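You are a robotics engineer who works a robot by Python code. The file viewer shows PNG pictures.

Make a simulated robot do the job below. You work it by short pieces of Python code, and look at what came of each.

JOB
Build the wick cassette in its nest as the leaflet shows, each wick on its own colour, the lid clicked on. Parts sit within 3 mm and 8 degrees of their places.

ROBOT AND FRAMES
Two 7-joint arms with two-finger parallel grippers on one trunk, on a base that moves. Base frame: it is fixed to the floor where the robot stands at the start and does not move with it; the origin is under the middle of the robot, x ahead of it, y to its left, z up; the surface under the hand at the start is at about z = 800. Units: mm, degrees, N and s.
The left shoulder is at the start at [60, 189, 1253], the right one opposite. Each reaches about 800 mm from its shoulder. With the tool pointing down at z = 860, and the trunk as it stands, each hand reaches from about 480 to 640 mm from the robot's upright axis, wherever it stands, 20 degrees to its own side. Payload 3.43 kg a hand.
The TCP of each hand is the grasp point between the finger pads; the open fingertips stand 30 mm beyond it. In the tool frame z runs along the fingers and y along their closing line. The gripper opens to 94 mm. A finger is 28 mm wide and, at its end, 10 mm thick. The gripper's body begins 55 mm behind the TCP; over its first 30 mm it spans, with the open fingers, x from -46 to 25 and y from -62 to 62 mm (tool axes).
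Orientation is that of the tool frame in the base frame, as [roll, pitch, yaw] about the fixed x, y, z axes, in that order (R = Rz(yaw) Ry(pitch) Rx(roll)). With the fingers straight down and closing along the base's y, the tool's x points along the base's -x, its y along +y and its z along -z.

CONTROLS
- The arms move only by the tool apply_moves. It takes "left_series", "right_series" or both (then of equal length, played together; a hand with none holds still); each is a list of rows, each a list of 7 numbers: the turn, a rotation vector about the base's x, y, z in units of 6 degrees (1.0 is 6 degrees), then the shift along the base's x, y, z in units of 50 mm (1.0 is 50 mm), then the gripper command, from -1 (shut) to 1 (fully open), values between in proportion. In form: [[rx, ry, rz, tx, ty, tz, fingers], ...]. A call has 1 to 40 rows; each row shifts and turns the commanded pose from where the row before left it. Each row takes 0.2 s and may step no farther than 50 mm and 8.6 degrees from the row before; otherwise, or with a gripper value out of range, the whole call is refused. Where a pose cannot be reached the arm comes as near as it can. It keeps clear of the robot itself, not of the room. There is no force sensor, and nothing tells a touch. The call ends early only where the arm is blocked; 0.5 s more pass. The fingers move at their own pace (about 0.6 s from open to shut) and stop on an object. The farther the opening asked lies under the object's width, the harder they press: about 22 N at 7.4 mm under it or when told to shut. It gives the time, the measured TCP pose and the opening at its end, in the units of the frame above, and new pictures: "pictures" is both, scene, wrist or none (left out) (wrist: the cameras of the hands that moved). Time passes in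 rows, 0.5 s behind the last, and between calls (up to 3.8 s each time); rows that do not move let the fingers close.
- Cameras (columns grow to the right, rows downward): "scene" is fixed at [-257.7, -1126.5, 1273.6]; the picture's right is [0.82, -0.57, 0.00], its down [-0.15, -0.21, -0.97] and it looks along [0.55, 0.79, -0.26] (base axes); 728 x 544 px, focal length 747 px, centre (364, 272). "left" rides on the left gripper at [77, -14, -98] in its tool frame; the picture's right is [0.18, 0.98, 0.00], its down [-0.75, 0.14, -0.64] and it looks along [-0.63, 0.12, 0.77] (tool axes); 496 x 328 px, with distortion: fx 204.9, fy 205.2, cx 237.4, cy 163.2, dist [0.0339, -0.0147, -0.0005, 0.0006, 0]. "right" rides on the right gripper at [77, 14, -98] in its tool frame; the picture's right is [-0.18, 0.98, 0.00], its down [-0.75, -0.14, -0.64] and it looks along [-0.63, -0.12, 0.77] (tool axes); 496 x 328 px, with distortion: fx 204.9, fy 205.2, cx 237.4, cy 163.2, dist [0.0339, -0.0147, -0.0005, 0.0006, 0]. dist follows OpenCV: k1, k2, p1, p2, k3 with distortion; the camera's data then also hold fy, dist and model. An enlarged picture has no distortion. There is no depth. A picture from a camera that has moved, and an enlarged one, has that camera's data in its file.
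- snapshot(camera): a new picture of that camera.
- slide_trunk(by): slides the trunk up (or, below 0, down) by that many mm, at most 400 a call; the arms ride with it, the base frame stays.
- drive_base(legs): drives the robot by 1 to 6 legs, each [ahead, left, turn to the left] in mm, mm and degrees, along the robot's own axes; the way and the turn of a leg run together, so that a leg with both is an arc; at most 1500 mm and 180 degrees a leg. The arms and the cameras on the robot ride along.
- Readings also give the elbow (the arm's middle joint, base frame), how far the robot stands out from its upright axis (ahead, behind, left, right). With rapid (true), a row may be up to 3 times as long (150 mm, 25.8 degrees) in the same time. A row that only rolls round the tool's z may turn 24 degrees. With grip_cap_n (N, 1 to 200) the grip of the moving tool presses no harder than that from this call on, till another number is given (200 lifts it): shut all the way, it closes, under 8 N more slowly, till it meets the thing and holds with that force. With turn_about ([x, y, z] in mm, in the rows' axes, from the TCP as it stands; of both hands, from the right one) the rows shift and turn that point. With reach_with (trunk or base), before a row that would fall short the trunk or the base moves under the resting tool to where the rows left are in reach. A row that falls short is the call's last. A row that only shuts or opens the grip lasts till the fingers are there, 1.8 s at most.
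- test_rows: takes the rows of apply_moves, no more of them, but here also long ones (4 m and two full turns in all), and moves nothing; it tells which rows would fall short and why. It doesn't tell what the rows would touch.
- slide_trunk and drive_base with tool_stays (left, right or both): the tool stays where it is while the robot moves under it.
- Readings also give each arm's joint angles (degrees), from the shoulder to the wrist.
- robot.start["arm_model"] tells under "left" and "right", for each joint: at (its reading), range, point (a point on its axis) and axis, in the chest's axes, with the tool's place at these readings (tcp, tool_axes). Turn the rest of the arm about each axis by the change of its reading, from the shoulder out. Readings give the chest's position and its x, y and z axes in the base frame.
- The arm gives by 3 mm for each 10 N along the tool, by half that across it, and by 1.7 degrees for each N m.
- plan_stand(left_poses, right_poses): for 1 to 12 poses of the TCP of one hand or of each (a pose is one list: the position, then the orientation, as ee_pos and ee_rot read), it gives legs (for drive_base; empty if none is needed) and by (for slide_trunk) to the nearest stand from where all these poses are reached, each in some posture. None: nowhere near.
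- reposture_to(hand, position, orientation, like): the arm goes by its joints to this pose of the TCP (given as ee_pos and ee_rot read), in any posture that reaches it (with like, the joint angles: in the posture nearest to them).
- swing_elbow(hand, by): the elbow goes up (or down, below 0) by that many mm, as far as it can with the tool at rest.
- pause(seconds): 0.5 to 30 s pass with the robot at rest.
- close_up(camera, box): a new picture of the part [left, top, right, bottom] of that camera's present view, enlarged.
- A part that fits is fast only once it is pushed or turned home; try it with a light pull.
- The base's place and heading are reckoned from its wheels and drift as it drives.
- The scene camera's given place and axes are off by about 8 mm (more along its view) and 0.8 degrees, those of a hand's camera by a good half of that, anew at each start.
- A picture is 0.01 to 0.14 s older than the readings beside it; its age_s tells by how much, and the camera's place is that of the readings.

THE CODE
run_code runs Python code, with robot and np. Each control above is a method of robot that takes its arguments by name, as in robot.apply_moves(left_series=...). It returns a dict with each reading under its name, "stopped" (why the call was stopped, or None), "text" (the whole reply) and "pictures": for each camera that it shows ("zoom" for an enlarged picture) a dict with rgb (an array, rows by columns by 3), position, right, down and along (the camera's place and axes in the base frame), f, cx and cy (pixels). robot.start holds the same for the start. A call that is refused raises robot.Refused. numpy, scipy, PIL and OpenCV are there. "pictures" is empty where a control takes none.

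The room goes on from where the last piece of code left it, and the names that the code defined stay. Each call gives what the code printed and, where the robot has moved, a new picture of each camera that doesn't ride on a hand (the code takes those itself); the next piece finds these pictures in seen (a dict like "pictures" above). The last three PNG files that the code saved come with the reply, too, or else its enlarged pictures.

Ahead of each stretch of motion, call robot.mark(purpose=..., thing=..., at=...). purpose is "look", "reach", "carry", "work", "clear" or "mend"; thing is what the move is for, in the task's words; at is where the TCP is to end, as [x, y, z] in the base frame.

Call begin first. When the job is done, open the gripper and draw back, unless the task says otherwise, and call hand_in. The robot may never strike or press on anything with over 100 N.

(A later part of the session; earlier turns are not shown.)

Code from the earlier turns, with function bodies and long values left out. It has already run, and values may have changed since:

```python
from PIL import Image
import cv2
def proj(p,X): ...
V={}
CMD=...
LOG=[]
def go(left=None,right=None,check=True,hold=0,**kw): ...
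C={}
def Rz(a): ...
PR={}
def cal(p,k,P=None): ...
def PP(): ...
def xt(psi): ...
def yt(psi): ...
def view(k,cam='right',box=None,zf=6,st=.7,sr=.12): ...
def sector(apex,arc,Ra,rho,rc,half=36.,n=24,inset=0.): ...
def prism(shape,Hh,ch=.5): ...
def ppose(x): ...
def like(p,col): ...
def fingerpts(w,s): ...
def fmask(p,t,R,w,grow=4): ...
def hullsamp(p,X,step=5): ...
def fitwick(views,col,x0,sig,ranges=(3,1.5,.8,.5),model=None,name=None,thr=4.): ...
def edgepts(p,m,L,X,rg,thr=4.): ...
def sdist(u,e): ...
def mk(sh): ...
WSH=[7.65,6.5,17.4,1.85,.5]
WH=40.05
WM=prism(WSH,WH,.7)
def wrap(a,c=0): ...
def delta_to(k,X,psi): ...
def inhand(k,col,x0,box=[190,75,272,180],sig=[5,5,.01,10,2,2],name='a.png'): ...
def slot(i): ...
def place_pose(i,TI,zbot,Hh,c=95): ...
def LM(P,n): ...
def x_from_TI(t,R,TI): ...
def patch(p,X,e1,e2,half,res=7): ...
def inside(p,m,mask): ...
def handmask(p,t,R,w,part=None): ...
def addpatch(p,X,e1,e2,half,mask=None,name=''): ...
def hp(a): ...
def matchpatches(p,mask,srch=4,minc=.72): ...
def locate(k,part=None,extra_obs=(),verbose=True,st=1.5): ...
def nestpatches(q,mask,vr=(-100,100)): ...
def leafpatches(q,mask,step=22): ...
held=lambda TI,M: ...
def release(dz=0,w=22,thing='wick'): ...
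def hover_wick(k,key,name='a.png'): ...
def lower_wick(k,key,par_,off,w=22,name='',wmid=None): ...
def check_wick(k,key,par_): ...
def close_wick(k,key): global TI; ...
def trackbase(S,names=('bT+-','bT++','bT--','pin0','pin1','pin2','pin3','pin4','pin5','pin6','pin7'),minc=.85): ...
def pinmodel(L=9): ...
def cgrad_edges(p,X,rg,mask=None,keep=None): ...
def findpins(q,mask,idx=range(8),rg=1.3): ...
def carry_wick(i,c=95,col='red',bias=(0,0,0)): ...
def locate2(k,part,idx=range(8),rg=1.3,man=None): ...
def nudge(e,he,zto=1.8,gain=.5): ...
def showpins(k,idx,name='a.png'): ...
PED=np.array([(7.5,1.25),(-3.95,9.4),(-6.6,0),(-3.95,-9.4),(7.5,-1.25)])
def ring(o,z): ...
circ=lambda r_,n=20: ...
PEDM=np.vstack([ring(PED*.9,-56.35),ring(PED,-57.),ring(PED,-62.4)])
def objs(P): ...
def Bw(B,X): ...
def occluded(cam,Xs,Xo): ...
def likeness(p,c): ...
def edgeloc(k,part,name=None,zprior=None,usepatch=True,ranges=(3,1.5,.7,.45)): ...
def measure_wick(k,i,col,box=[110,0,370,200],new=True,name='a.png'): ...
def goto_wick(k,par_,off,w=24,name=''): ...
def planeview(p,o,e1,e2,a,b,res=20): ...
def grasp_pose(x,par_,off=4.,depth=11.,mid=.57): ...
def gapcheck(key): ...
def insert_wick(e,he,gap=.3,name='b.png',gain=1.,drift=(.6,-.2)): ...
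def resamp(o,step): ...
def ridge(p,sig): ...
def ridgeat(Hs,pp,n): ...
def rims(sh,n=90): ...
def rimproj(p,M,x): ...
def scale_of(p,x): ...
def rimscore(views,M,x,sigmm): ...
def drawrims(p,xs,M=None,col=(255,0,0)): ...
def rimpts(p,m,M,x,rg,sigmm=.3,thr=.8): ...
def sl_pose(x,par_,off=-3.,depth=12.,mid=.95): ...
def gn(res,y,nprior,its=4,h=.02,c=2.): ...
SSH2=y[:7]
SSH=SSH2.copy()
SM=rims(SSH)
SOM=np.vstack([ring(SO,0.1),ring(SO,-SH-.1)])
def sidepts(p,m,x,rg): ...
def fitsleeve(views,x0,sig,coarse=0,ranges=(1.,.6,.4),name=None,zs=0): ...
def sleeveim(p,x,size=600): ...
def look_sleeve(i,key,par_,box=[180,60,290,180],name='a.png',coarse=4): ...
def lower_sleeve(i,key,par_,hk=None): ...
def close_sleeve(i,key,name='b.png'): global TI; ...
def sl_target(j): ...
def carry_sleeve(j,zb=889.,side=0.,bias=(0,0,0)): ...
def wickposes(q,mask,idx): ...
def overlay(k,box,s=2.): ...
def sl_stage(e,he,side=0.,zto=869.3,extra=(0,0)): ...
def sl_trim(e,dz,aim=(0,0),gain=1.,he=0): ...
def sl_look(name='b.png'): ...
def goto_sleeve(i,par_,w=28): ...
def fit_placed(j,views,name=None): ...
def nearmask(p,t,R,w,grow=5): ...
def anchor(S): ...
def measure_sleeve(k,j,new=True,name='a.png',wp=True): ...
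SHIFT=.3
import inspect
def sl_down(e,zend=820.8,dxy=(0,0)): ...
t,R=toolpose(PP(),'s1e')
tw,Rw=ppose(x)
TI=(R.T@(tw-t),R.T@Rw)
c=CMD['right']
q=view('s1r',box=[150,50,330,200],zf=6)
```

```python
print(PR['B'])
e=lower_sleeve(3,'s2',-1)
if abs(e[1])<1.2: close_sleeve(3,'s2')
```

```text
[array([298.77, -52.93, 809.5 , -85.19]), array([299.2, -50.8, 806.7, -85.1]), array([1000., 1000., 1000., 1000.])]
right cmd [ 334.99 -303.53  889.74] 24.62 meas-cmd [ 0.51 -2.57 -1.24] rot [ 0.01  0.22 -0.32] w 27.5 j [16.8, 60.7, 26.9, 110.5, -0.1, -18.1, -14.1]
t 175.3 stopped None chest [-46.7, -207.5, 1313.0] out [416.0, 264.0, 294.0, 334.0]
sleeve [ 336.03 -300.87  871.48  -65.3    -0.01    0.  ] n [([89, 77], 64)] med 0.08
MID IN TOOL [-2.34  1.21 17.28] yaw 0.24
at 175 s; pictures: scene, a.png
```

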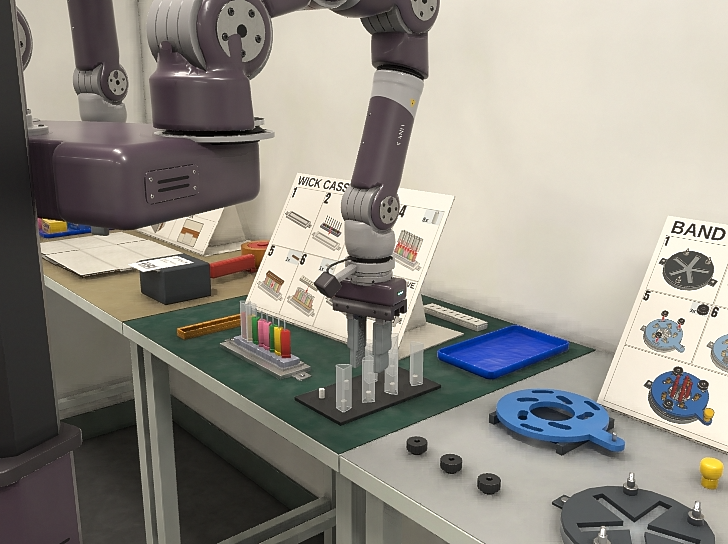

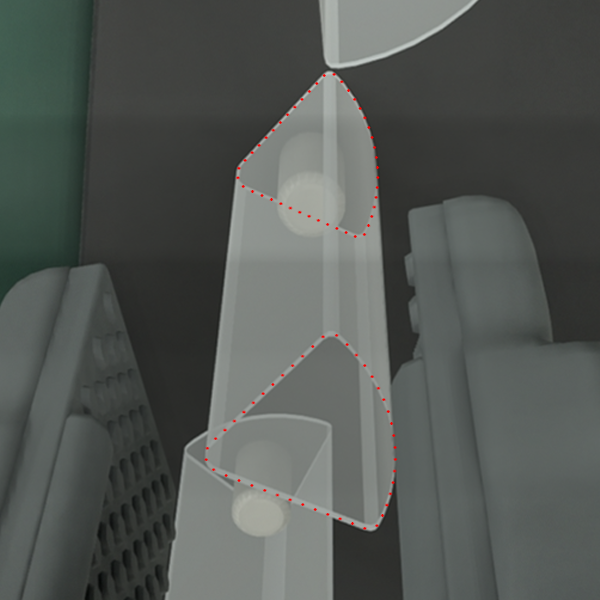

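```python
PR['B'][0]=np.array([297.8,-51.3,809.5,-85.1]);anchor(C['s1qS']);trackbase(C['last'],minc=.75)
close_sleeve(3,'s2')
assert abs(TI[0][1]-1)<.8
carry_sleeve(2,890,side=1.,bias=np.array([.5,1,-1])); e,he,x=measure_sleeve('s2p',2)
```

```text
base shift [ 0.96 -1.09  0.   -0.04] n 10 med px 0.35
right cmd [ 334.99 -303.53  889.74] 24.62 meas-cmd [ 0.51 -2.17 -0.74] rot [-0.41 -0.3  -0.42] w 17.9 j [16.4, 60.6, 27.0, 110.6, 1.1, -18.4, -14.9]
t 176.7 stopped None chest [-47.0, -207.2, 1313.0] out [416.0, 264.0, 294.0, 331.0]
sleeve [ 338.33 -301.2   871.48  -65.38    0.      0.1 ] n [([37, 67], 28)] med 0.04
top in tool [-3.27  0.94 17.66] bottom [-3.06  1.56 82.77] heading-psi -89.74070860407039
right cmd [299.5  -32.21 971.76] 94.44 meas-cmd [0.1  0.51 0.74] rot [0.19 0.12 0.16] w 17.9 j [-29.8, 53.3, 14.4, 100.1, 0.5, 12.1, -38.3]
t 179.7 stopped None chest [-46.9, -207.5, 1313.1] out [444.0, 264.0, 295.0, 278.0]
base shift [ 1.02 -1.01  0.   -0.03] n 10 med px 0.28
edgeloc [-0.21 -0.42 -1.51  0.06 -0.04  0.15  0.01  0.05  0.04] patches 12 wick1:6/0.24 wick2:36/0.21 wick3:76/0.16 tip3:21/0.05 wick4:51/0.35 tip4:17/0.04 wick5:85/0.17 tip5:16/0.10 wick6:30/0.16 tip6:16/0.09 plate:116/0.13
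 B [298.83 -52.26 809.5  -85.1 ] nest [298.38 -50.89   4.93]
 wick 3 [-0.17 -0.    0.85] 85; wick 4 [ 0.32 -0.15 -0.65] 56; wick 5 [-0.03 -0.22  0.3 ] 92;
sleeve [296.53 -26.74 953.98   5.1   -0.05   0.57] n [([32, 76], 25)] med 0.04
 slip in hand [ 0.06  0.05 -0.   -0.08 -0.07 -0.04]
sleeve [296.28 -27.35 955.19   5.1   -0.05   0.56] n [([34, 67], 25), ([11, 62], 84)] med 0.07
BOTTOM-TARGET [ -0.71  -0.62 890.09] (wrist only [-0.54 -0.62] ) heading err 0.20 tilt [-0.05  0.56] dz -1.4 wick off [ 0.21  0.16 -0.17]
at 180 s; pictures: scene, b.png, a.png
```

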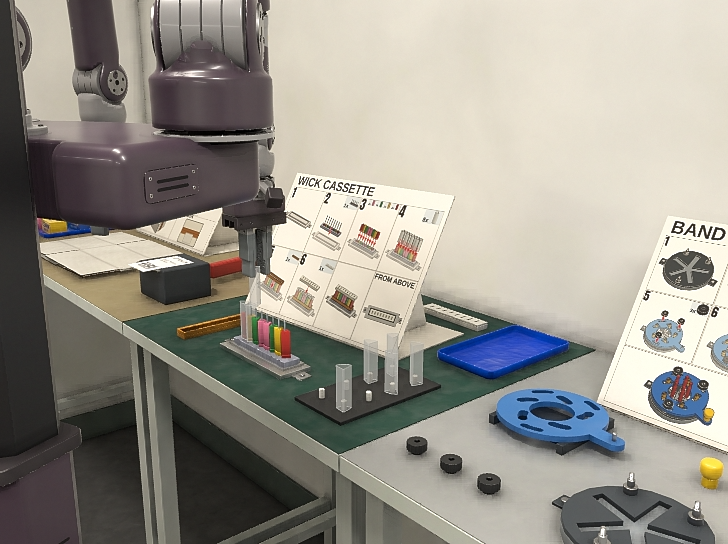

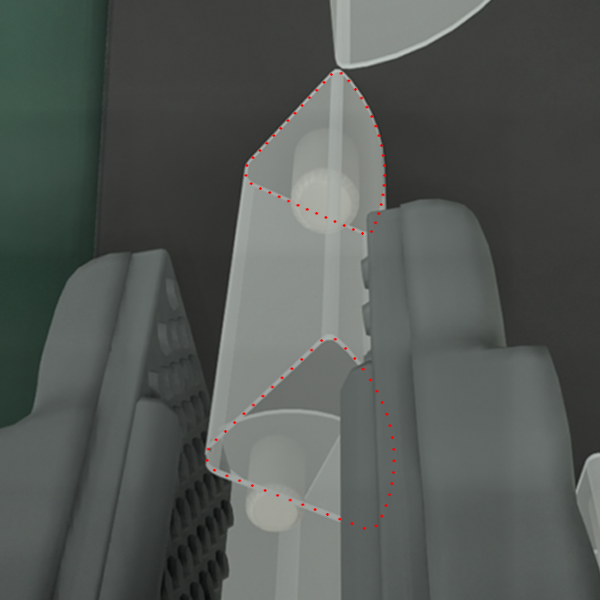

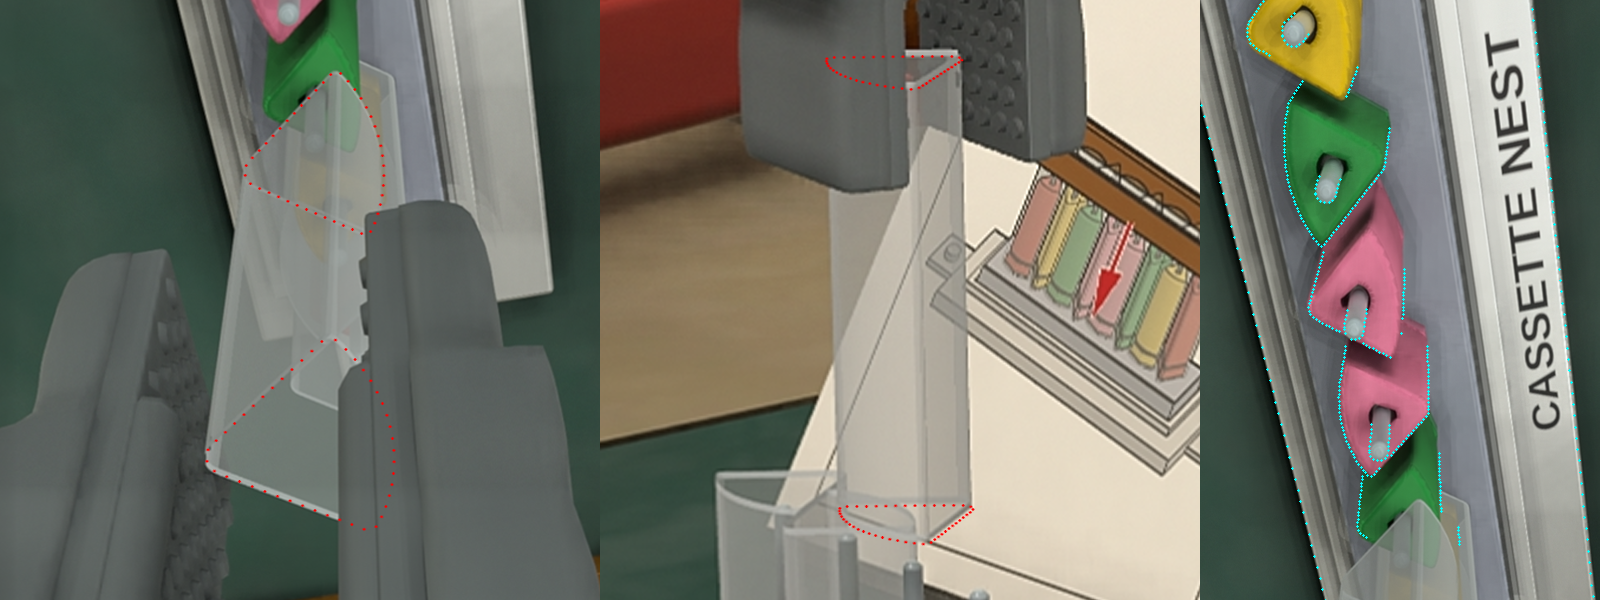

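```python
e[2]+=.7
sl_stage(e,he,side=1.,zto=868.8,extra=(.2,.5)); e,he,x=measure_sleeve('s2q',2,wp=False)
for c_,s_ in LOG[-14:]:
    print(np.round(c_['right']['p'],1), {k:(np.round(v,2) if not isinstance(v,dict) else None) for k,v in s_.items() if 'right' in k and ('pos' in k or 'joint' in k)})
```

```text
right cmd [300.41 -31.09 949.77] 94.44 meas-cmd [-0.71 -1.81  0.63] rot [0.19 0.12 0.06] w 17.9 j [-29.6, 56.7, 15.2, 97.7, 0.7, 10.3, -38.6]
t 181.6 stopped None chest [-46.9, -207.3, 1313.1] out [444.0, 264.0, 295.0, 277.0]
base shift [ 0.01  0.    0.   -0.02] n 10 med px 0.12
edgeloc [-0.67  0.39 -1.03  0.09 -0.05  0.17  0.01  0.04  0.04] patches 8 wick2:11/0.11 wick3:73/0.09 tip3:19/0.02 wick4:50/0.38 tip4:18/0.04 wick5:85/0.19 tip5:16/0.09 wick6:42/0.17 tip6:15/0.12 plate:115/0.13
 B [298.85 -52.21 809.5  -85.07] nest [298.38 -50.89   4.93]
sleeve [296.66 -26.85 931.66   4.88  -0.18   0.37] n [([39, 75], 25)] med 0.04
 slip in hand [-0.12  0.23 -0.   -0.21 -0.23 -0.22]
sleeve [296.29 -27.75 933.66   4.88  -0.18   0.37] n [([26, 68], 24), ([18, 84], 58)] med 0.07
BOTTOM-TARGET [ -0.48  -1.21 868.55] (wrist only [-0.23 -1.26] ) heading err -0.05 tilt [-0.18  0.37] dz -2.2 wick off [ 0.21  0.16 -0.17]
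[295.9   5.4 952.1] {'right_ee_pos': array([297.3,   4.6, 952.3]), 'right_joint angles': array([-32.9,  65.3,   1.1,  98.6,  -0.2,  15. , -34.2]), "right joints allow a turn about the tool's z of": array([ 210., -140.])}
[295.9   6.7 949.1] {'right_ee_pos': array([297.6,   5.7, 949.6]), 'right_joint angles': array([-33. ,  65.9,   1.1,  97.9,  -0.2,  15. , -34.1]), "right joints allow a turn about the tool's z of": array([ 210., -140.])}
[295.4   6.6 940.1] {'right_ee_pos': array([296.8,   5.8, 939.4]), 'right_joint angles': array([-33.1,  67.2,   1.4,  96.9,  -0.3,  14.4, -34. ]), "right joints allow a turn about the tool's z of": array([ 210., -140.])}
[295.    6.  900.9] {'right_ee_pos': array([296.6,   4.7, 903.7]), 'right_joint angles': array([-33.1,  73.1,   2.3,  91.9,  -0.4,  12.7, -33.8]), "right joints allow a turn about the tool's z of": array([ 210., -140.])}
[ 283.6 -255.9  915. ] {'right_ee_pos': array([ 284.3, -257.7,  915.1]), 'right_joint angles': array([  1.7,  59.2,  23.5, 122.9,   0. , -25.5, -39.3]), "right joints allow a turn about the tool's z of": array([ 210., -130.])}
[ 283.7 -254.8  889.5] {'right_ee_pos': array([ 284.7, -257. ,  889.5]), 'right_joint angles': array([  1.3,  63.9,  24.1, 118.3,   0.1, -26.3, -39. ]), "right joints allow a turn about the tool's z of": array([ 210., -130.])}
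[296.3 -13.8 972.4] {'right_ee_pos': array([296.5, -14.2, 970.8]), 'right_joint angles': array([-31.6,  57.8,   7.5, 100.8,   0. ,  13.9, -36.1]), "right joints allow a turn about the tool's z of": array([ 210., -130.])}
[296.6 -12.7 952.4] {'right_ee_pos': array([296.4, -14.6, 950.8]), 'right_joint angles': array([-31.7,  60.9,   8. ,  98.4,   0. ,  12.7, -36. ]), "right joints allow a turn about the tool's z of": array([ 210., -130.])}
[296.8 -12.7 902.9] {'right_ee_pos': array([298.1, -12.7, 902.7]), 'right_joint angles': array([-31.5,  68.8,   9.1,  92. ,   0. ,  10. , -36.3]), "right joints allow a turn about the tool's z of": array([ 210., -140.])}
[296.6 -12.7 898.1] {'right_ee_pos': array([297. , -13.9, 899.1]), 'right_joint angles': array([-31.7,  69.5,   9.2,  91.5,  -1. ,   9.7, -35.2]), "right joints allow a turn about the tool's z of": array([ 210., -140.])}
[ 334.4 -303.6  915. ] {'right_ee_pos': array([ 334.8, -303.4,  914. ]), 'right_joint angles': array([ 16.4,  55.8,  26.3, 115.1,  -0.1, -17.1, -13.8]), "right joints allow a turn about the tool's z of": array([ 180., -150.])}
[ 335.  -303.5  889.7] {'right_ee_pos': array([ 335.5, -306.1,  888.5]), 'right_joint angles': array([ 16.8,  60.7,  26.9, 110.5,  -0.1, -18.1, -14.1]), "right joints allow a turn about the tool's z of": array([ 180., -150.])}
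[299.5 -32.2 971.8] {'right_ee_pos': array([299.6, -31.7, 972.5]), 'right_joint angles': array([-29.8,  53.3,  14.4, 100.1,   0.5,  12.1, -38.3]), "right joints allow a turn about the tool's z of": array([ 210., -130.])}
[300.4 -31.1 949.8] {'right_ee_pos': array([299.7, -32.9, 950.4]), 'right_joint angles': array([-29.6,  56.7,  15.2,  97.7,   0.7,  10.3, -38.6]), "right joints allow a turn about the tool's z of": array([ 210., -130.])}
at 182 s; pictures: scene, a.png
```

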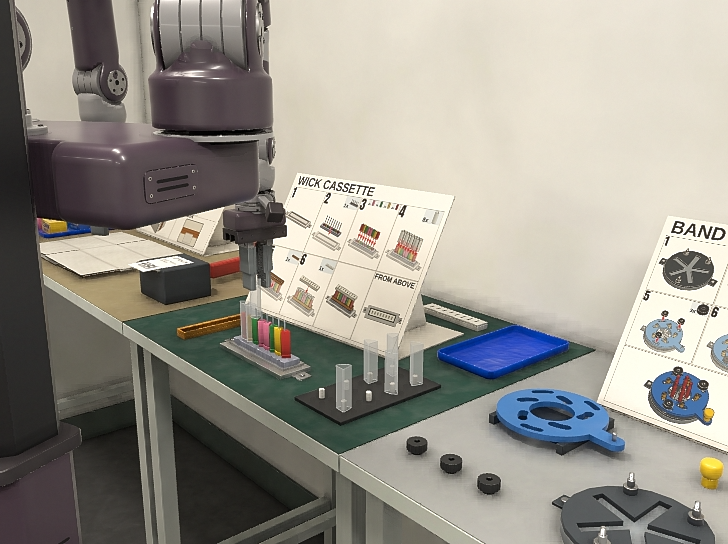

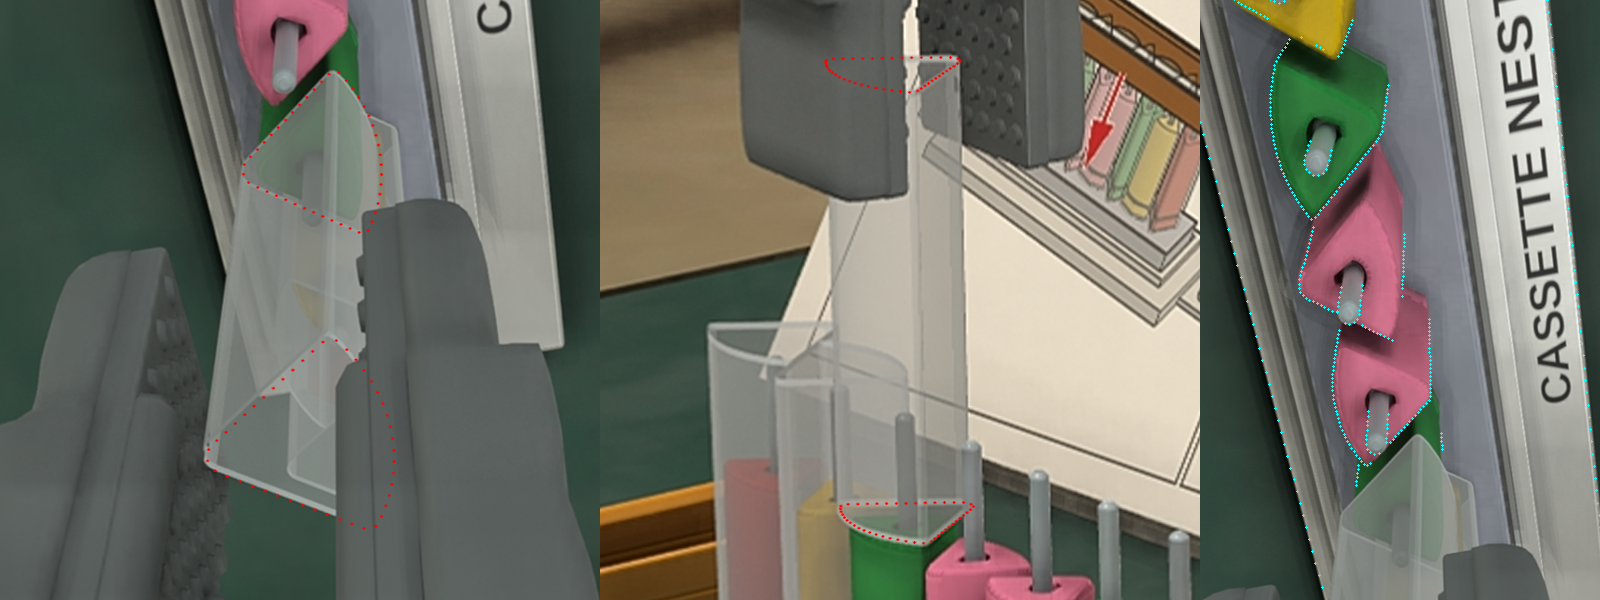

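```python
sl_trim(e,1.0,aim=(.15,.1)); e,he,x=measure_sleeve('s2r',2,wp=False)
```

```text
right cmd [301.04 -29.78 948.77] 94.44 meas-cmd [-0.64 -1.32  0.53] rot [0.19 0.12 0.06] w 17.9 j [-29.6, 57.1, 15.1, 97.3, 0.7, 10.5, -38.6]
t 182.2 stopped None chest [-46.9, -207.3, 1313.1] out [445.0, 264.0, 295.0, 277.0]
base shift [ 0.02  0.    0.   -0.02] n 11 med px 0.10
edgeloc [-0.83 -0.69 -1.2   0.06 -0.03  0.16 -0.    0.04  0.03] patches 8 wick1:5/0.27 wick2:12/0.31 wick3:73/0.09 tip3:20/0.03 wick4:49/0.38 tip4:19/0.05 wick5:84/0.18 tip5:16/0.09 wick6:42/0.22 tip6:16/0.12 plate:115/0.14
 B [298.86 -52.17 809.5  -85.06] nest [298.38 -50.89   4.93]
sleeve [297.34 -26.26 930.64   4.85  -0.2    0.39] n [([39, 73], 25)] med 0.04
 slip in hand [-0.13  0.21 -0.   -0.24 -0.22 -0.22]
sleeve [296.98 -27.17 932.66   4.85  -0.2    0.39] n [([27, 68], 24), ([19, 81], 81)] med 0.08
BOTTOM-TARGET [  0.18  -0.7  867.56] (wrist only [ 0.41 -0.74] ) heading err -0.09 tilt [-0.2   0.39] dz -2.2 wick off [ 0.21  0.16 -0.17]
at 182 s; pictures: scene, a.png
```

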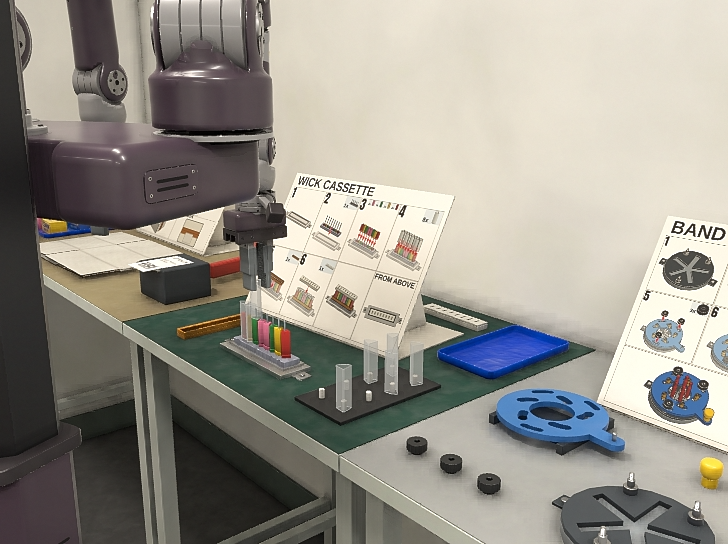

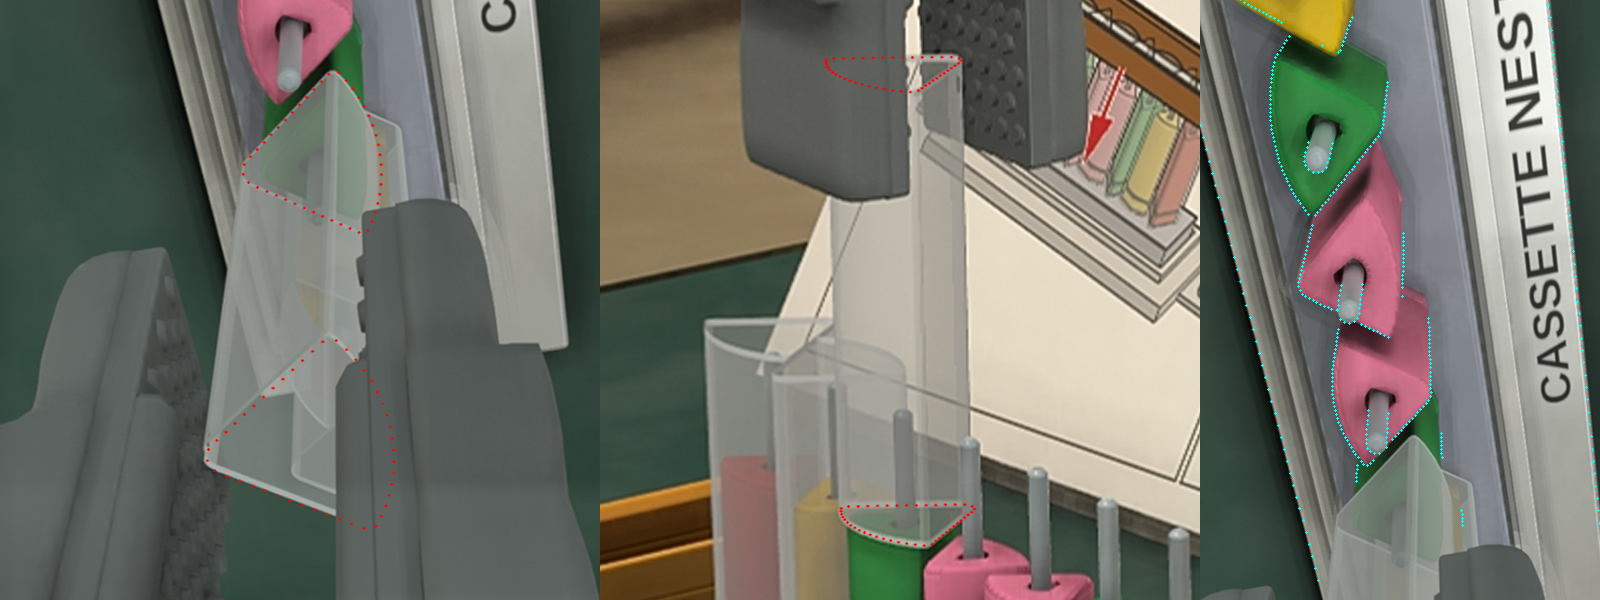

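```python
def sl_enter(e,d=(0,0),zto=863.2):
    c=CMD['right'];p=c['p']+np.r_[d,0];ps=c['psi']
    return go(right=[(p-[0,0,min(.5,max(.1,e[2]-867.3))],ps,0,2),(p-[0,0,e[2]-zto],ps,0,2.1)],ease=False)
sl_enter(e,(-.1,.75)); e,he,x=measure_sleeve('s2s',2,wp=False)
```

```text
right cmd [300.94 -29.03 944.41] 94.44 meas-cmd [-0.64 -0.37  2.69] rot [0.29 0.12 0.06] w 18.0 j [-29.6, 57.5, 15.1, 96.8, 1.1, 10.5, -39.1]
t 183.3 stopped None chest [-47.8, -206.6, 1312.2] out [445.0, 264.0, 295.0, 277.0]
base shift [ 0.11 -0.1   0.    0.01] n 11 med px 0.21
edgeloc [-1.06 -0.8  -0.18  0.06 -0.07  0.16  0.05  0.13  0.01] patches 8 wick1:4/0.19 wick2:12/0.13 wick3:73/0.08 tip3:20/0.02 wick4:50/0.32 tip4:18/0.02 wick5:85/0.18 tip5:16/0.06 wick6:44/0.12 tip6:16/0.10 plate:114/0.13
 B [299.02 -52.13 809.5  -85.04] nest [298.38 -50.89   4.93]
sleeve [297.3  -25.12 929.13   4.68  -0.4   -0.  ] n [([39, 75], 24)] med 0.05
 slip in hand [ 0.1   0.64  0.   -0.4  -0.51 -0.58]
sleeve [296.9  -26.33 931.98   4.68  -0.4   -0.  ] n [([12, 66], 22), ([20, 83], 77)] med 0.07
BOTTOM-TARGET [  0.39  -0.12 866.87] (wrist only [ 0.61 -0.21] ) heading err -0.28 tilt [-0.4 -0. ] dz -3.0 wick off [ 0.21  0.16 -0.17]
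at 183 s; pictures: scene, a.png
```

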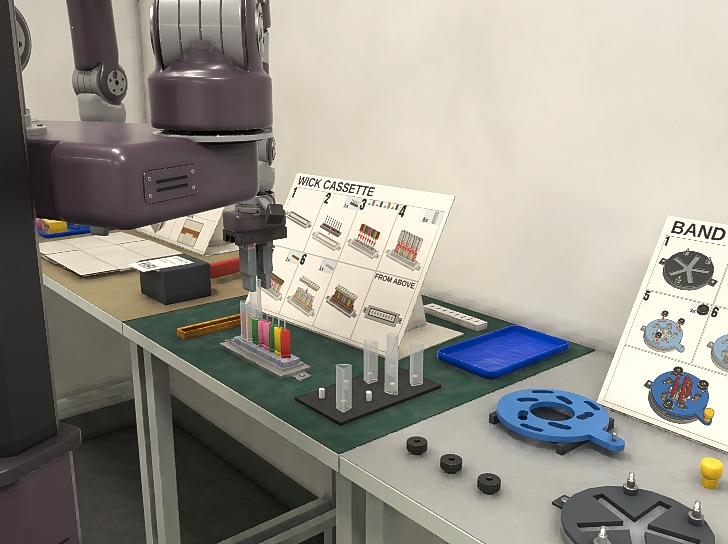

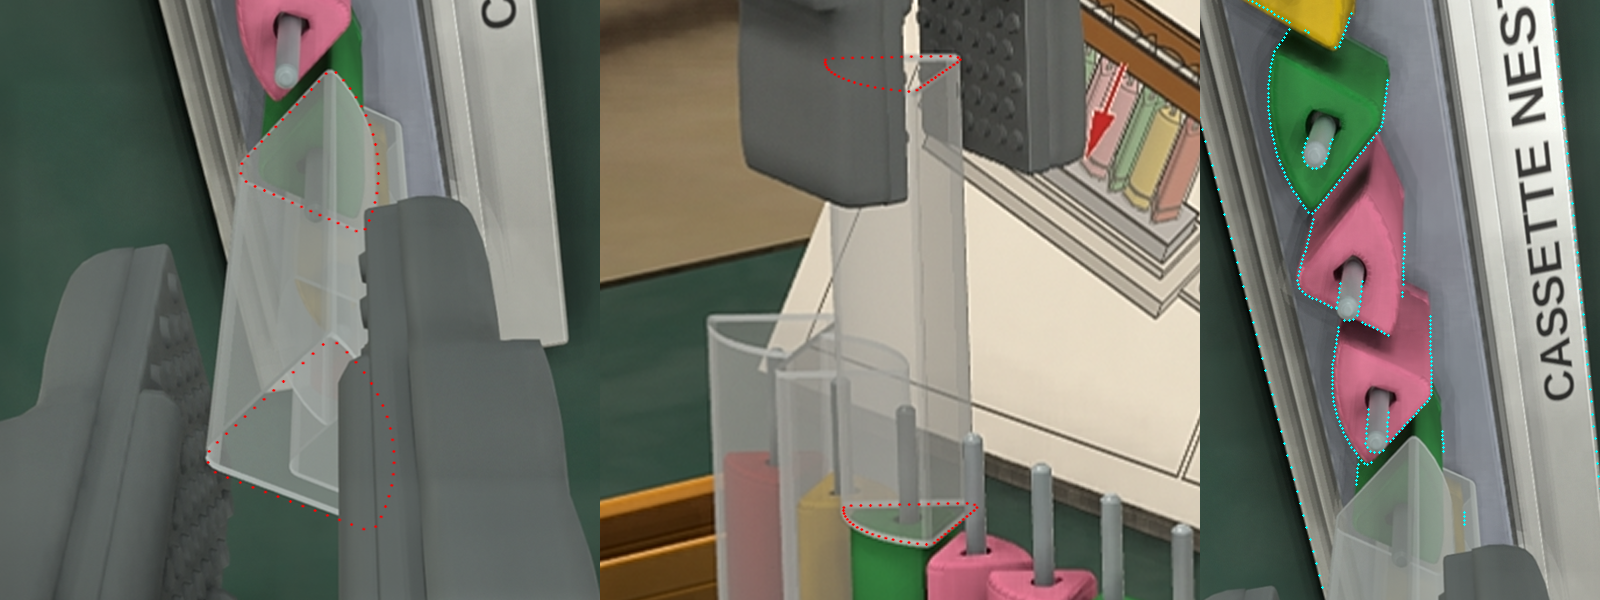

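```python
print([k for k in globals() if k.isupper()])
print(np.round(SM,2)[::4],SM.shape);print(SOM.shape)
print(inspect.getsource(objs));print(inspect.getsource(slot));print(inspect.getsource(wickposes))
q=cal(V['s2s'],'s2s');u=proj(q,np.r_[slot(2)[0][:2],866.5]);print(u)
im=q['rgb'][int(u[1])-130:int(u[1])+130,int(u[0])-130:int(u[0])+130].astype(float)
im=np.clip((im-np.percentile(im,2))/(np.percentile(im,99.5)-np.percentile(im,2))*255,0,255).astype(np.uint8)
a=np.array(Image.fromarray(im).resize((910,910),Image.BICUBIC))
qs=cal(C['s2sS'],'S');u=proj(qs,np.r_[slot(2)[0][:2],866.5]);b=np.array(Image.fromarray(qs['rgb'][int(u[1])-100:int(u[1])+100,int(u[0])-100:int(u[0])+100]).resize((910,910),Image.BICUBIC))
Image.fromarray(np.hstack([a,b])).save('a.png')
```

```text
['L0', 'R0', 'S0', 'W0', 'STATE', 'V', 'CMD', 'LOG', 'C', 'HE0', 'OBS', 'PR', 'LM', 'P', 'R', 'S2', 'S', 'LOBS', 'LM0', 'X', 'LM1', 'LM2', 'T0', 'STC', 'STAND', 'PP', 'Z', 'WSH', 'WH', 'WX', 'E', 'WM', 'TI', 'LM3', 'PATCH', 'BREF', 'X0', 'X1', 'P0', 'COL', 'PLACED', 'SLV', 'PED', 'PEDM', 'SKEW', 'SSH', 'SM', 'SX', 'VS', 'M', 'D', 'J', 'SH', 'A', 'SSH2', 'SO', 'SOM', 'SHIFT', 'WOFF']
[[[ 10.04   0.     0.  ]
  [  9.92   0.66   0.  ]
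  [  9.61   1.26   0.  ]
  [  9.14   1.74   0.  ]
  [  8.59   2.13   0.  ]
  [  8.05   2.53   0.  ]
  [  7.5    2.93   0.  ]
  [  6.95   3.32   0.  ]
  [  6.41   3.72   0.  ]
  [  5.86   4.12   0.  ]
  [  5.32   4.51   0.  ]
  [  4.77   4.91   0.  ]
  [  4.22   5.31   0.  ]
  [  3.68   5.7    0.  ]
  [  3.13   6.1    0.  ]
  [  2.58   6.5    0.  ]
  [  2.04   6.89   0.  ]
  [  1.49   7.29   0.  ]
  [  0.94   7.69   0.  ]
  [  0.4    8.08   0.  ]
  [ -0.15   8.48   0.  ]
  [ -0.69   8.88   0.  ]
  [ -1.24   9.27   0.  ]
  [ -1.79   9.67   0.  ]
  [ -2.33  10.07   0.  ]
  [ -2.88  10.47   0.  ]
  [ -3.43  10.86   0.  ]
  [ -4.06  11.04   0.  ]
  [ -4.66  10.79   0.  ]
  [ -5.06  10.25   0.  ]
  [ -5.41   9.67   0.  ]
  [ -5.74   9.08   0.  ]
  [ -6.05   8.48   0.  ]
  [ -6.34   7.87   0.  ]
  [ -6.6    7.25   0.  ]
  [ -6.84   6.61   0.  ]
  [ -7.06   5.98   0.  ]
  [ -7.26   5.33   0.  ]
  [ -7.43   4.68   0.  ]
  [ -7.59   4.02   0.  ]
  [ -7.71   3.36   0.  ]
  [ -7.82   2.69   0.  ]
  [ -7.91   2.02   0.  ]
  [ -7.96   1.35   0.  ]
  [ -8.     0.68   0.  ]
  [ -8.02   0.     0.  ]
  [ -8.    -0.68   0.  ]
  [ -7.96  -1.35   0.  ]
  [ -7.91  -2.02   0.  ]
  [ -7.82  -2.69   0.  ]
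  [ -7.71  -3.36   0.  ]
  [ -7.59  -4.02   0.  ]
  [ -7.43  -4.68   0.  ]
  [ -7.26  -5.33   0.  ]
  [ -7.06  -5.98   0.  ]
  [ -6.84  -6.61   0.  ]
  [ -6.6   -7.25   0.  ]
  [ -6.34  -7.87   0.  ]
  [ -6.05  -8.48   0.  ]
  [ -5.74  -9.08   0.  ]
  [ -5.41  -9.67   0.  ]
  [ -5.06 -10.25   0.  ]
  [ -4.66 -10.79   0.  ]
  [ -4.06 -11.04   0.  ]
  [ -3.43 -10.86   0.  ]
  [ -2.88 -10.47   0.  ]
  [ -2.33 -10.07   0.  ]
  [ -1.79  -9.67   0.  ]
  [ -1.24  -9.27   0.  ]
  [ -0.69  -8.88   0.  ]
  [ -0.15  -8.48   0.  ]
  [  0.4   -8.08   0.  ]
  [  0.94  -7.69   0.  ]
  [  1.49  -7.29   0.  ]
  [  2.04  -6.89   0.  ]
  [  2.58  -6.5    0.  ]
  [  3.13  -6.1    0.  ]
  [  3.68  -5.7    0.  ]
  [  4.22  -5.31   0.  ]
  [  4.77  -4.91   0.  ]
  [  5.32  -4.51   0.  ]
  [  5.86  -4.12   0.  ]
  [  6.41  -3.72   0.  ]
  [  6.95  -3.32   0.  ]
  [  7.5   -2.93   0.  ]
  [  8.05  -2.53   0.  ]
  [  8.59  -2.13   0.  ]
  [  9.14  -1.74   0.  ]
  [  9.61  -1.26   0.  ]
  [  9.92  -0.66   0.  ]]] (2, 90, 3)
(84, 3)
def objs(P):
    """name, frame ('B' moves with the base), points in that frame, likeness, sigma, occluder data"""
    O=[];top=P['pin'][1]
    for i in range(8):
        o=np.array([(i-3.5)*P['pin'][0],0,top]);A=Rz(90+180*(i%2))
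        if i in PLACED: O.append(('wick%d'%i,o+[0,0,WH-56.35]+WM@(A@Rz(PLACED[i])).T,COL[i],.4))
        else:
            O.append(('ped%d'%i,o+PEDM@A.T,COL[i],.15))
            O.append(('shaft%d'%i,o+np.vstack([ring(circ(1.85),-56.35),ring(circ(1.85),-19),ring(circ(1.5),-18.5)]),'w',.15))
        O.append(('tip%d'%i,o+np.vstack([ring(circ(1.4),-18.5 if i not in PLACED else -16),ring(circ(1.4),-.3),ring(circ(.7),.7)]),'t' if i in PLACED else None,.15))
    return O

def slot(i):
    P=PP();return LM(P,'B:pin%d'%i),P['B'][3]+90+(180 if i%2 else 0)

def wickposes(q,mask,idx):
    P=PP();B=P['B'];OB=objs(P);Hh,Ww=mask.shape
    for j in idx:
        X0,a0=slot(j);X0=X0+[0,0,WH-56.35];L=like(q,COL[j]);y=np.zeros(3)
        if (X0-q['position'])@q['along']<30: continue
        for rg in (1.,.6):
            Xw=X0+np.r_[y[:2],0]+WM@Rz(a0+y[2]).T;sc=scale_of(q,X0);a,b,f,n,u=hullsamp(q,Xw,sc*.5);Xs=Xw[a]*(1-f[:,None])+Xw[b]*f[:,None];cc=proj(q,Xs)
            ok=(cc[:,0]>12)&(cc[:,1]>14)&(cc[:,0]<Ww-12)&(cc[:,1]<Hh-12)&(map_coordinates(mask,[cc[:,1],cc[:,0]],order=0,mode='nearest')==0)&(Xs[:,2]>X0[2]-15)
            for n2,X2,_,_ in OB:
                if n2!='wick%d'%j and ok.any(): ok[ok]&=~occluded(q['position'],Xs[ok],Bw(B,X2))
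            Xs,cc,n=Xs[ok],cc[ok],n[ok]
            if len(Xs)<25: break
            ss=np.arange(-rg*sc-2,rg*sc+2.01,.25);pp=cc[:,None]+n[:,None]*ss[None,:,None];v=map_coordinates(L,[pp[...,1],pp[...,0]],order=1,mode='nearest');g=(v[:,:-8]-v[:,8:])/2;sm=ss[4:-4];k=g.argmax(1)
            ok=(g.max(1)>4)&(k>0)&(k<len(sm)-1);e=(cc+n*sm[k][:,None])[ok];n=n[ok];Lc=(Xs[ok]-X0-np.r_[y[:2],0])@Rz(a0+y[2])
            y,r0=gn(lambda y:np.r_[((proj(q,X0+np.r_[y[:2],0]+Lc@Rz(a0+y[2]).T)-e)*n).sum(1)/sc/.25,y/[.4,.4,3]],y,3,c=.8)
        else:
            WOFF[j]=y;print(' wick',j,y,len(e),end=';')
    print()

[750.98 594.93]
at 183 s; pictures: a.png
```

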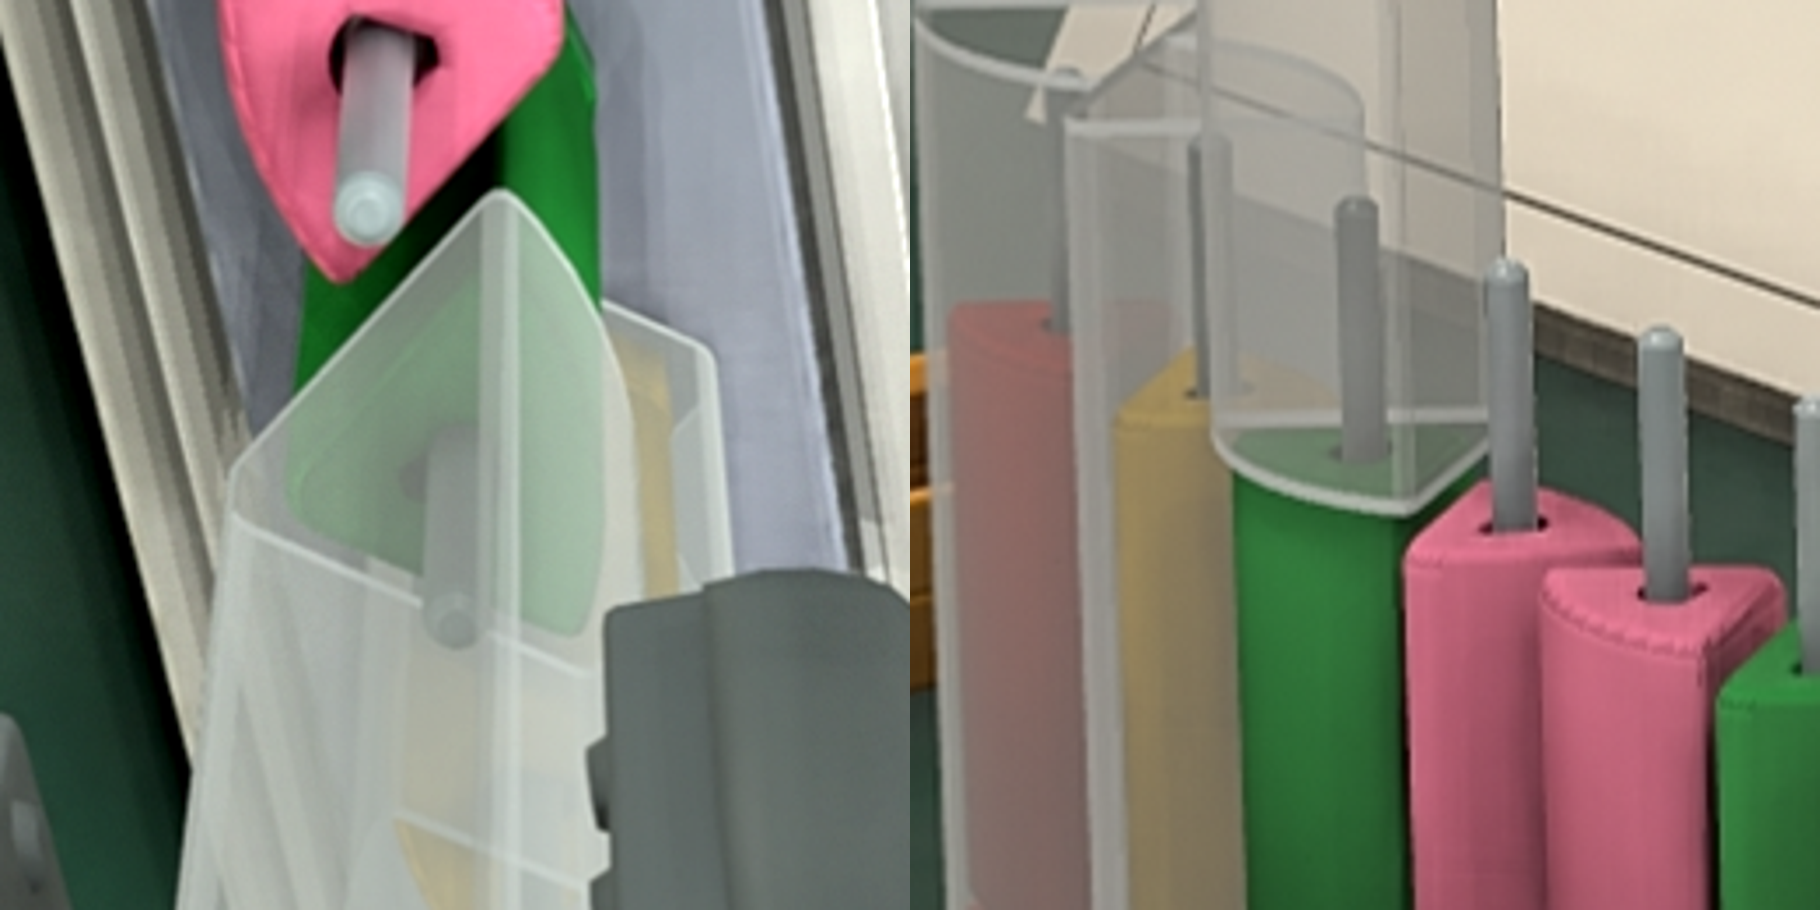

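```python
print('PED',PED,'WSH',WSH,'WH',WH,'SSH',SSH,SSH2);print(np.unique(np.round(WM[:,2],2)));print(np.round(PEDM,2))
from scipy.spatial import ConvexHull
def clear_profile(dx,dy,da,poly):
    S_=SM[0][:,:2]@Rz(da)[:2,:2].T+[dx,dy];H_=ConvexHull(poly);d=(S_@H_.equations[:,:2].T+H_.equations[:,2]).max(1);return d
wp_=WM[:,:2];pp_=PEDM[:,:2]
for nm,poly in (('wick',wp_),('ped',pp_)):
    d=clear_profile(0,0,0,poly);print(nm,np.round(d[:46:2],2))
q=cal(V['s2s'],'s2s');X0,a0=slot(2);u0=proj(q,np.r_[X0[:2],866.5]);x0_,y0_=int(u0[0])-130,int(u0[1])-130
A_=a.copy();Xw=X0+[0,0,WH-56.35]+WM@Rz(a0).T;print('wick top z',Xw[:,2].max())
def dots(im,U,c,r=2):
    for u in U: cv2.circle(im,(int(round((u[0]-x0_+.5)*3.5)),int(round((u[1]-y0_+.5)*3.5))),r,c,-1)
dots(A_,proj(q,Xw[Xw[:,2]>860]),(0,0,255));tw,Rw=ppose(x);dots(A_,proj(q,tw+SM[1]@Rw.T),(255,0,0))
B_=b.copy();u=proj(qs,np.r_[X0[:2],866.5]);
for U,c in ((proj(qs,Xw[Xw[:,2]>860]),(0,0,255)),(proj(qs,tw+SM[1]@Rw.T),(255,0,0))):
    for v in U: cv2.circle(B_,(int(round((v[0]-int(u[0])+100.5)*4.55)),int(round((v[1]-int(u[1])+100.5)*4.55))),2,c,-1)
Image.fromarray(np.hstack([A_,B_])).save('a.png')
```

```text
PED [[ 7.5   1.25]
 [-3.95  9.4 ]
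 [-6.6   0.  ]
 [-3.95 -9.4 ]
 [ 7.5  -1.25]] WSH [7.65, 6.5, 17.4, 1.85, 0.5] WH 40.05 SSH [10.04  8.02 19.3   2.13  0.97 35.99 65.11] [10.04  8.02 19.3   2.13  0.97 35.99 65.11]
[-40.05 -39.35  -0.7    0.  ]
[[  6.75   1.12 -56.35]
 [ -3.56   8.46 -56.35]
 [ -5.94   0.   -56.35]
 [ -3.56  -8.46 -56.35]
 [  6.75  -1.12 -56.35]
 [  7.5    1.25 -57.  ]
 [ -3.95   9.4  -57.  ]
 [ -6.6    0.   -57.  ]
 [ -3.95  -9.4  -57.  ]
 [  7.5   -1.25 -57.  ]
 [  7.5    1.25 -62.4 ]
 [ -3.95   9.4  -62.4 ]
 [ -6.6    0.   -62.4 ]
 [ -3.95  -9.4  -62.4 ]
 [  7.5   -1.25 -62.4 ]]
wick [2.38 2.17 1.67 1.52 1.52 1.52 1.52 1.52 1.52 1.52 1.52 1.51 1.51 1.82 1.95 1.56 1.55 1.54 1.54 1.52 1.52 1.52 1.51]
ped [2.54 2.11 1.35 1.37 1.38 1.39 1.4  1.42 1.43 1.44 1.46 1.47 1.48 1.49 1.06 1.48 1.77 1.96 2.07 2.07 1.98 1.81 1.53]
wick top z 866.3616990445903
at 183 s; pictures: a.png
```

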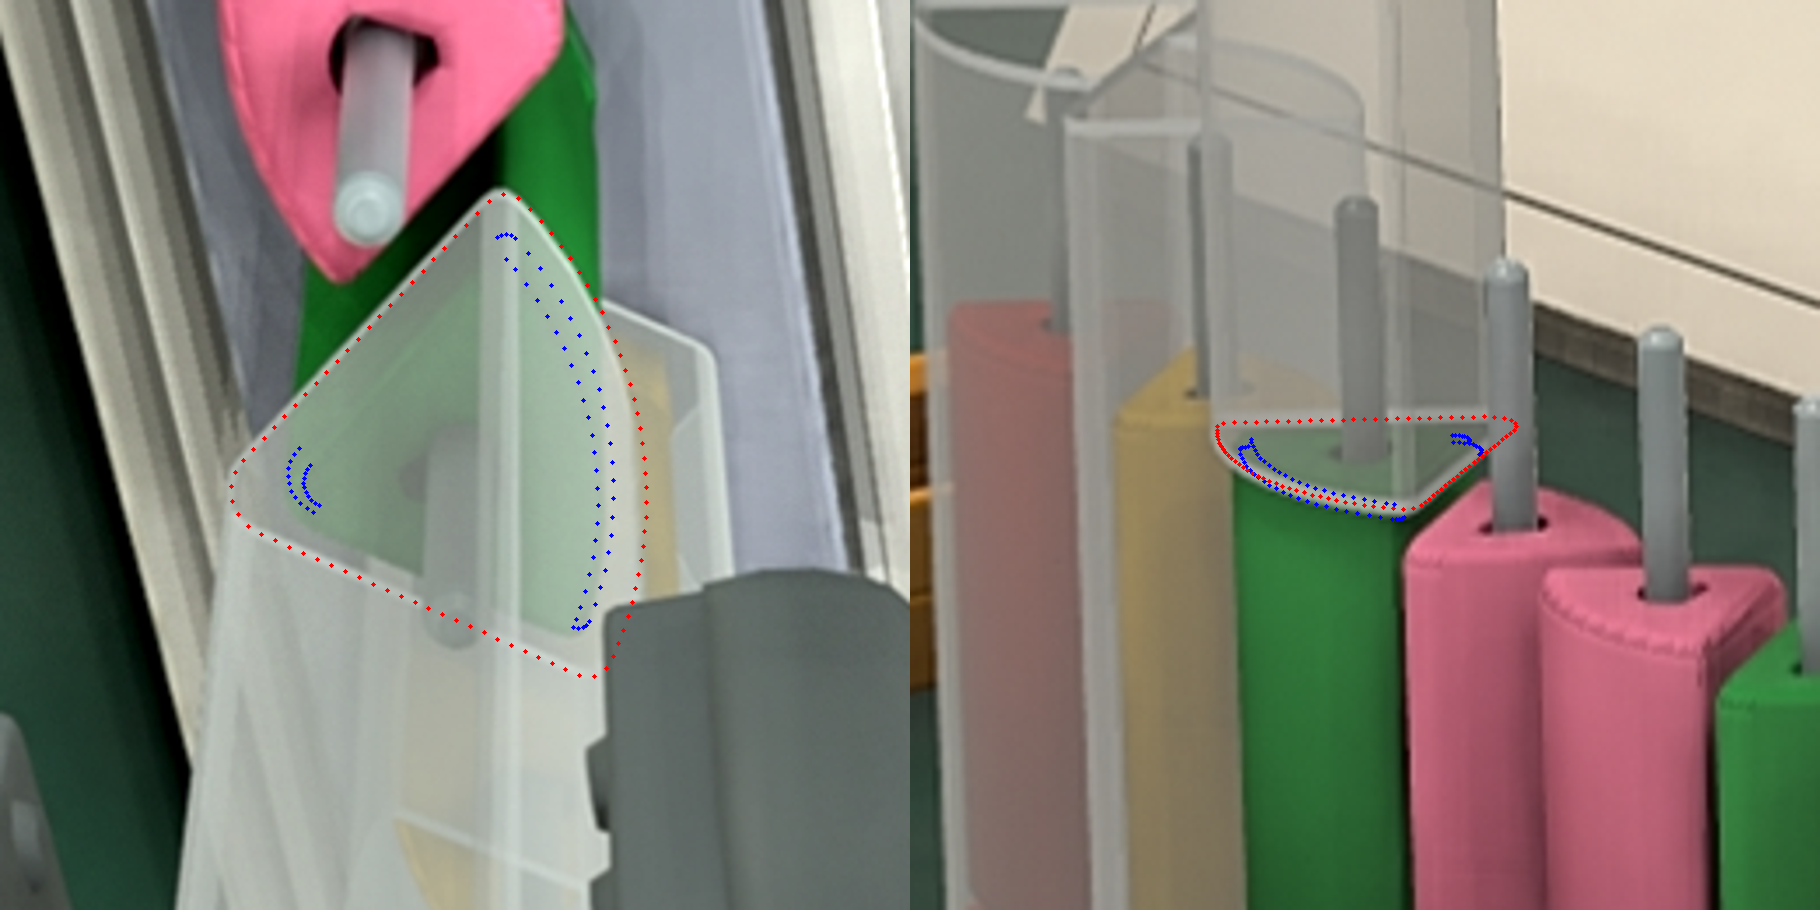

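```python
def rect(q,j,z,half=14,s=32):
    X0,a0=slot(j);A=Rz(PP()['B'][3]+90);g=(np.arange(2*half*s)+.5)/s-half;U,W=np.meshgrid(-g,g)
    X=np.r_[X0[:2],z]+np.stack([U,W,0*U],-1)@A.T;u=proj(q,X.reshape(-1,3)).reshape(U.shape+(2,)).astype(np.float32)
    im=cv2.remap(q['rgb'],u[...,0],u[...,1],cv2.INTER_CUBIC).astype(float);lo,hi=np.percentile(im,[3,99.5]);im=np.clip((im-lo)/(hi-lo)*255,0,255).astype(np.uint8)
    f=lambda Xw:np.c_[(half-((Xw-np.r_[X0[:2],z])@A)[:,0])*s,(half+((Xw-np.r_[X0[:2],z])@A)[:,1])*s]
    return im,f
def rectshow(k,j,zs,name='a.png'):
    q=cal(V[k],k);X0,a0=slot(j);out=[]
    for z,M,c in ((865.9,WM[np.abs(WM[:,2]+.7)<.01],(0,0,255)),(zs,SM[0]-[SHIFT,0,0],(255,0,0))):
        im,f=rect(q,j,z);U=f(X0+M@Rz(a0).T)
        if c[2]:
            hh=U[ConvexHull(U).vertices];U=np.vstack([np.linspace(hh[i],hh[(i+1)%len(hh)],max(1,int(np.linalg.norm(hh[i]-hh[(i+1)%len(hh)])/20)),endpoint=False) for i in range(len(hh))])
        for u in U: cv2.circle(im,(int(u[0]),int(u[1])),2,c,-1)
        out.append(im)
    Image.fromarray(np.hstack(out)).save(name)
rectshow('s2s',2,866.7)
qs=cal(C['s2sS'],'S');im=qs['rgb'].copy();im=cv2.resize(im,None,fx=3,fy=3,interpolation=cv2.INTER_CUBIC)
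for nm,X,c,_ in objs(PP()):
    U=proj(qs,Bw(PP()['B'],X));hh=(U[ConvexHull(U).vertices]+.5)*3-.5
    for i in range(len(hh)):
        for u in np.linspace(hh[i],hh[(i+1)%len(hh)],max(1,int(np.linalg.norm(hh[i]-hh[(i+1)%len(hh)])/14)),endpoint=False): cv2.circle(im,(int(round(u[0])),int(round(u[1]))),1,(0,0,255),-1)
u=proj(qs,np.r_[slot(4)[0][:2],850])*3;Image.fromarray(im[int(u[1])-560:int(u[1])+480,int(u[0])-560:int(u[0])+480]).save('b.png')
```

```text
at 183 s; pictures: a.png, b.png
```

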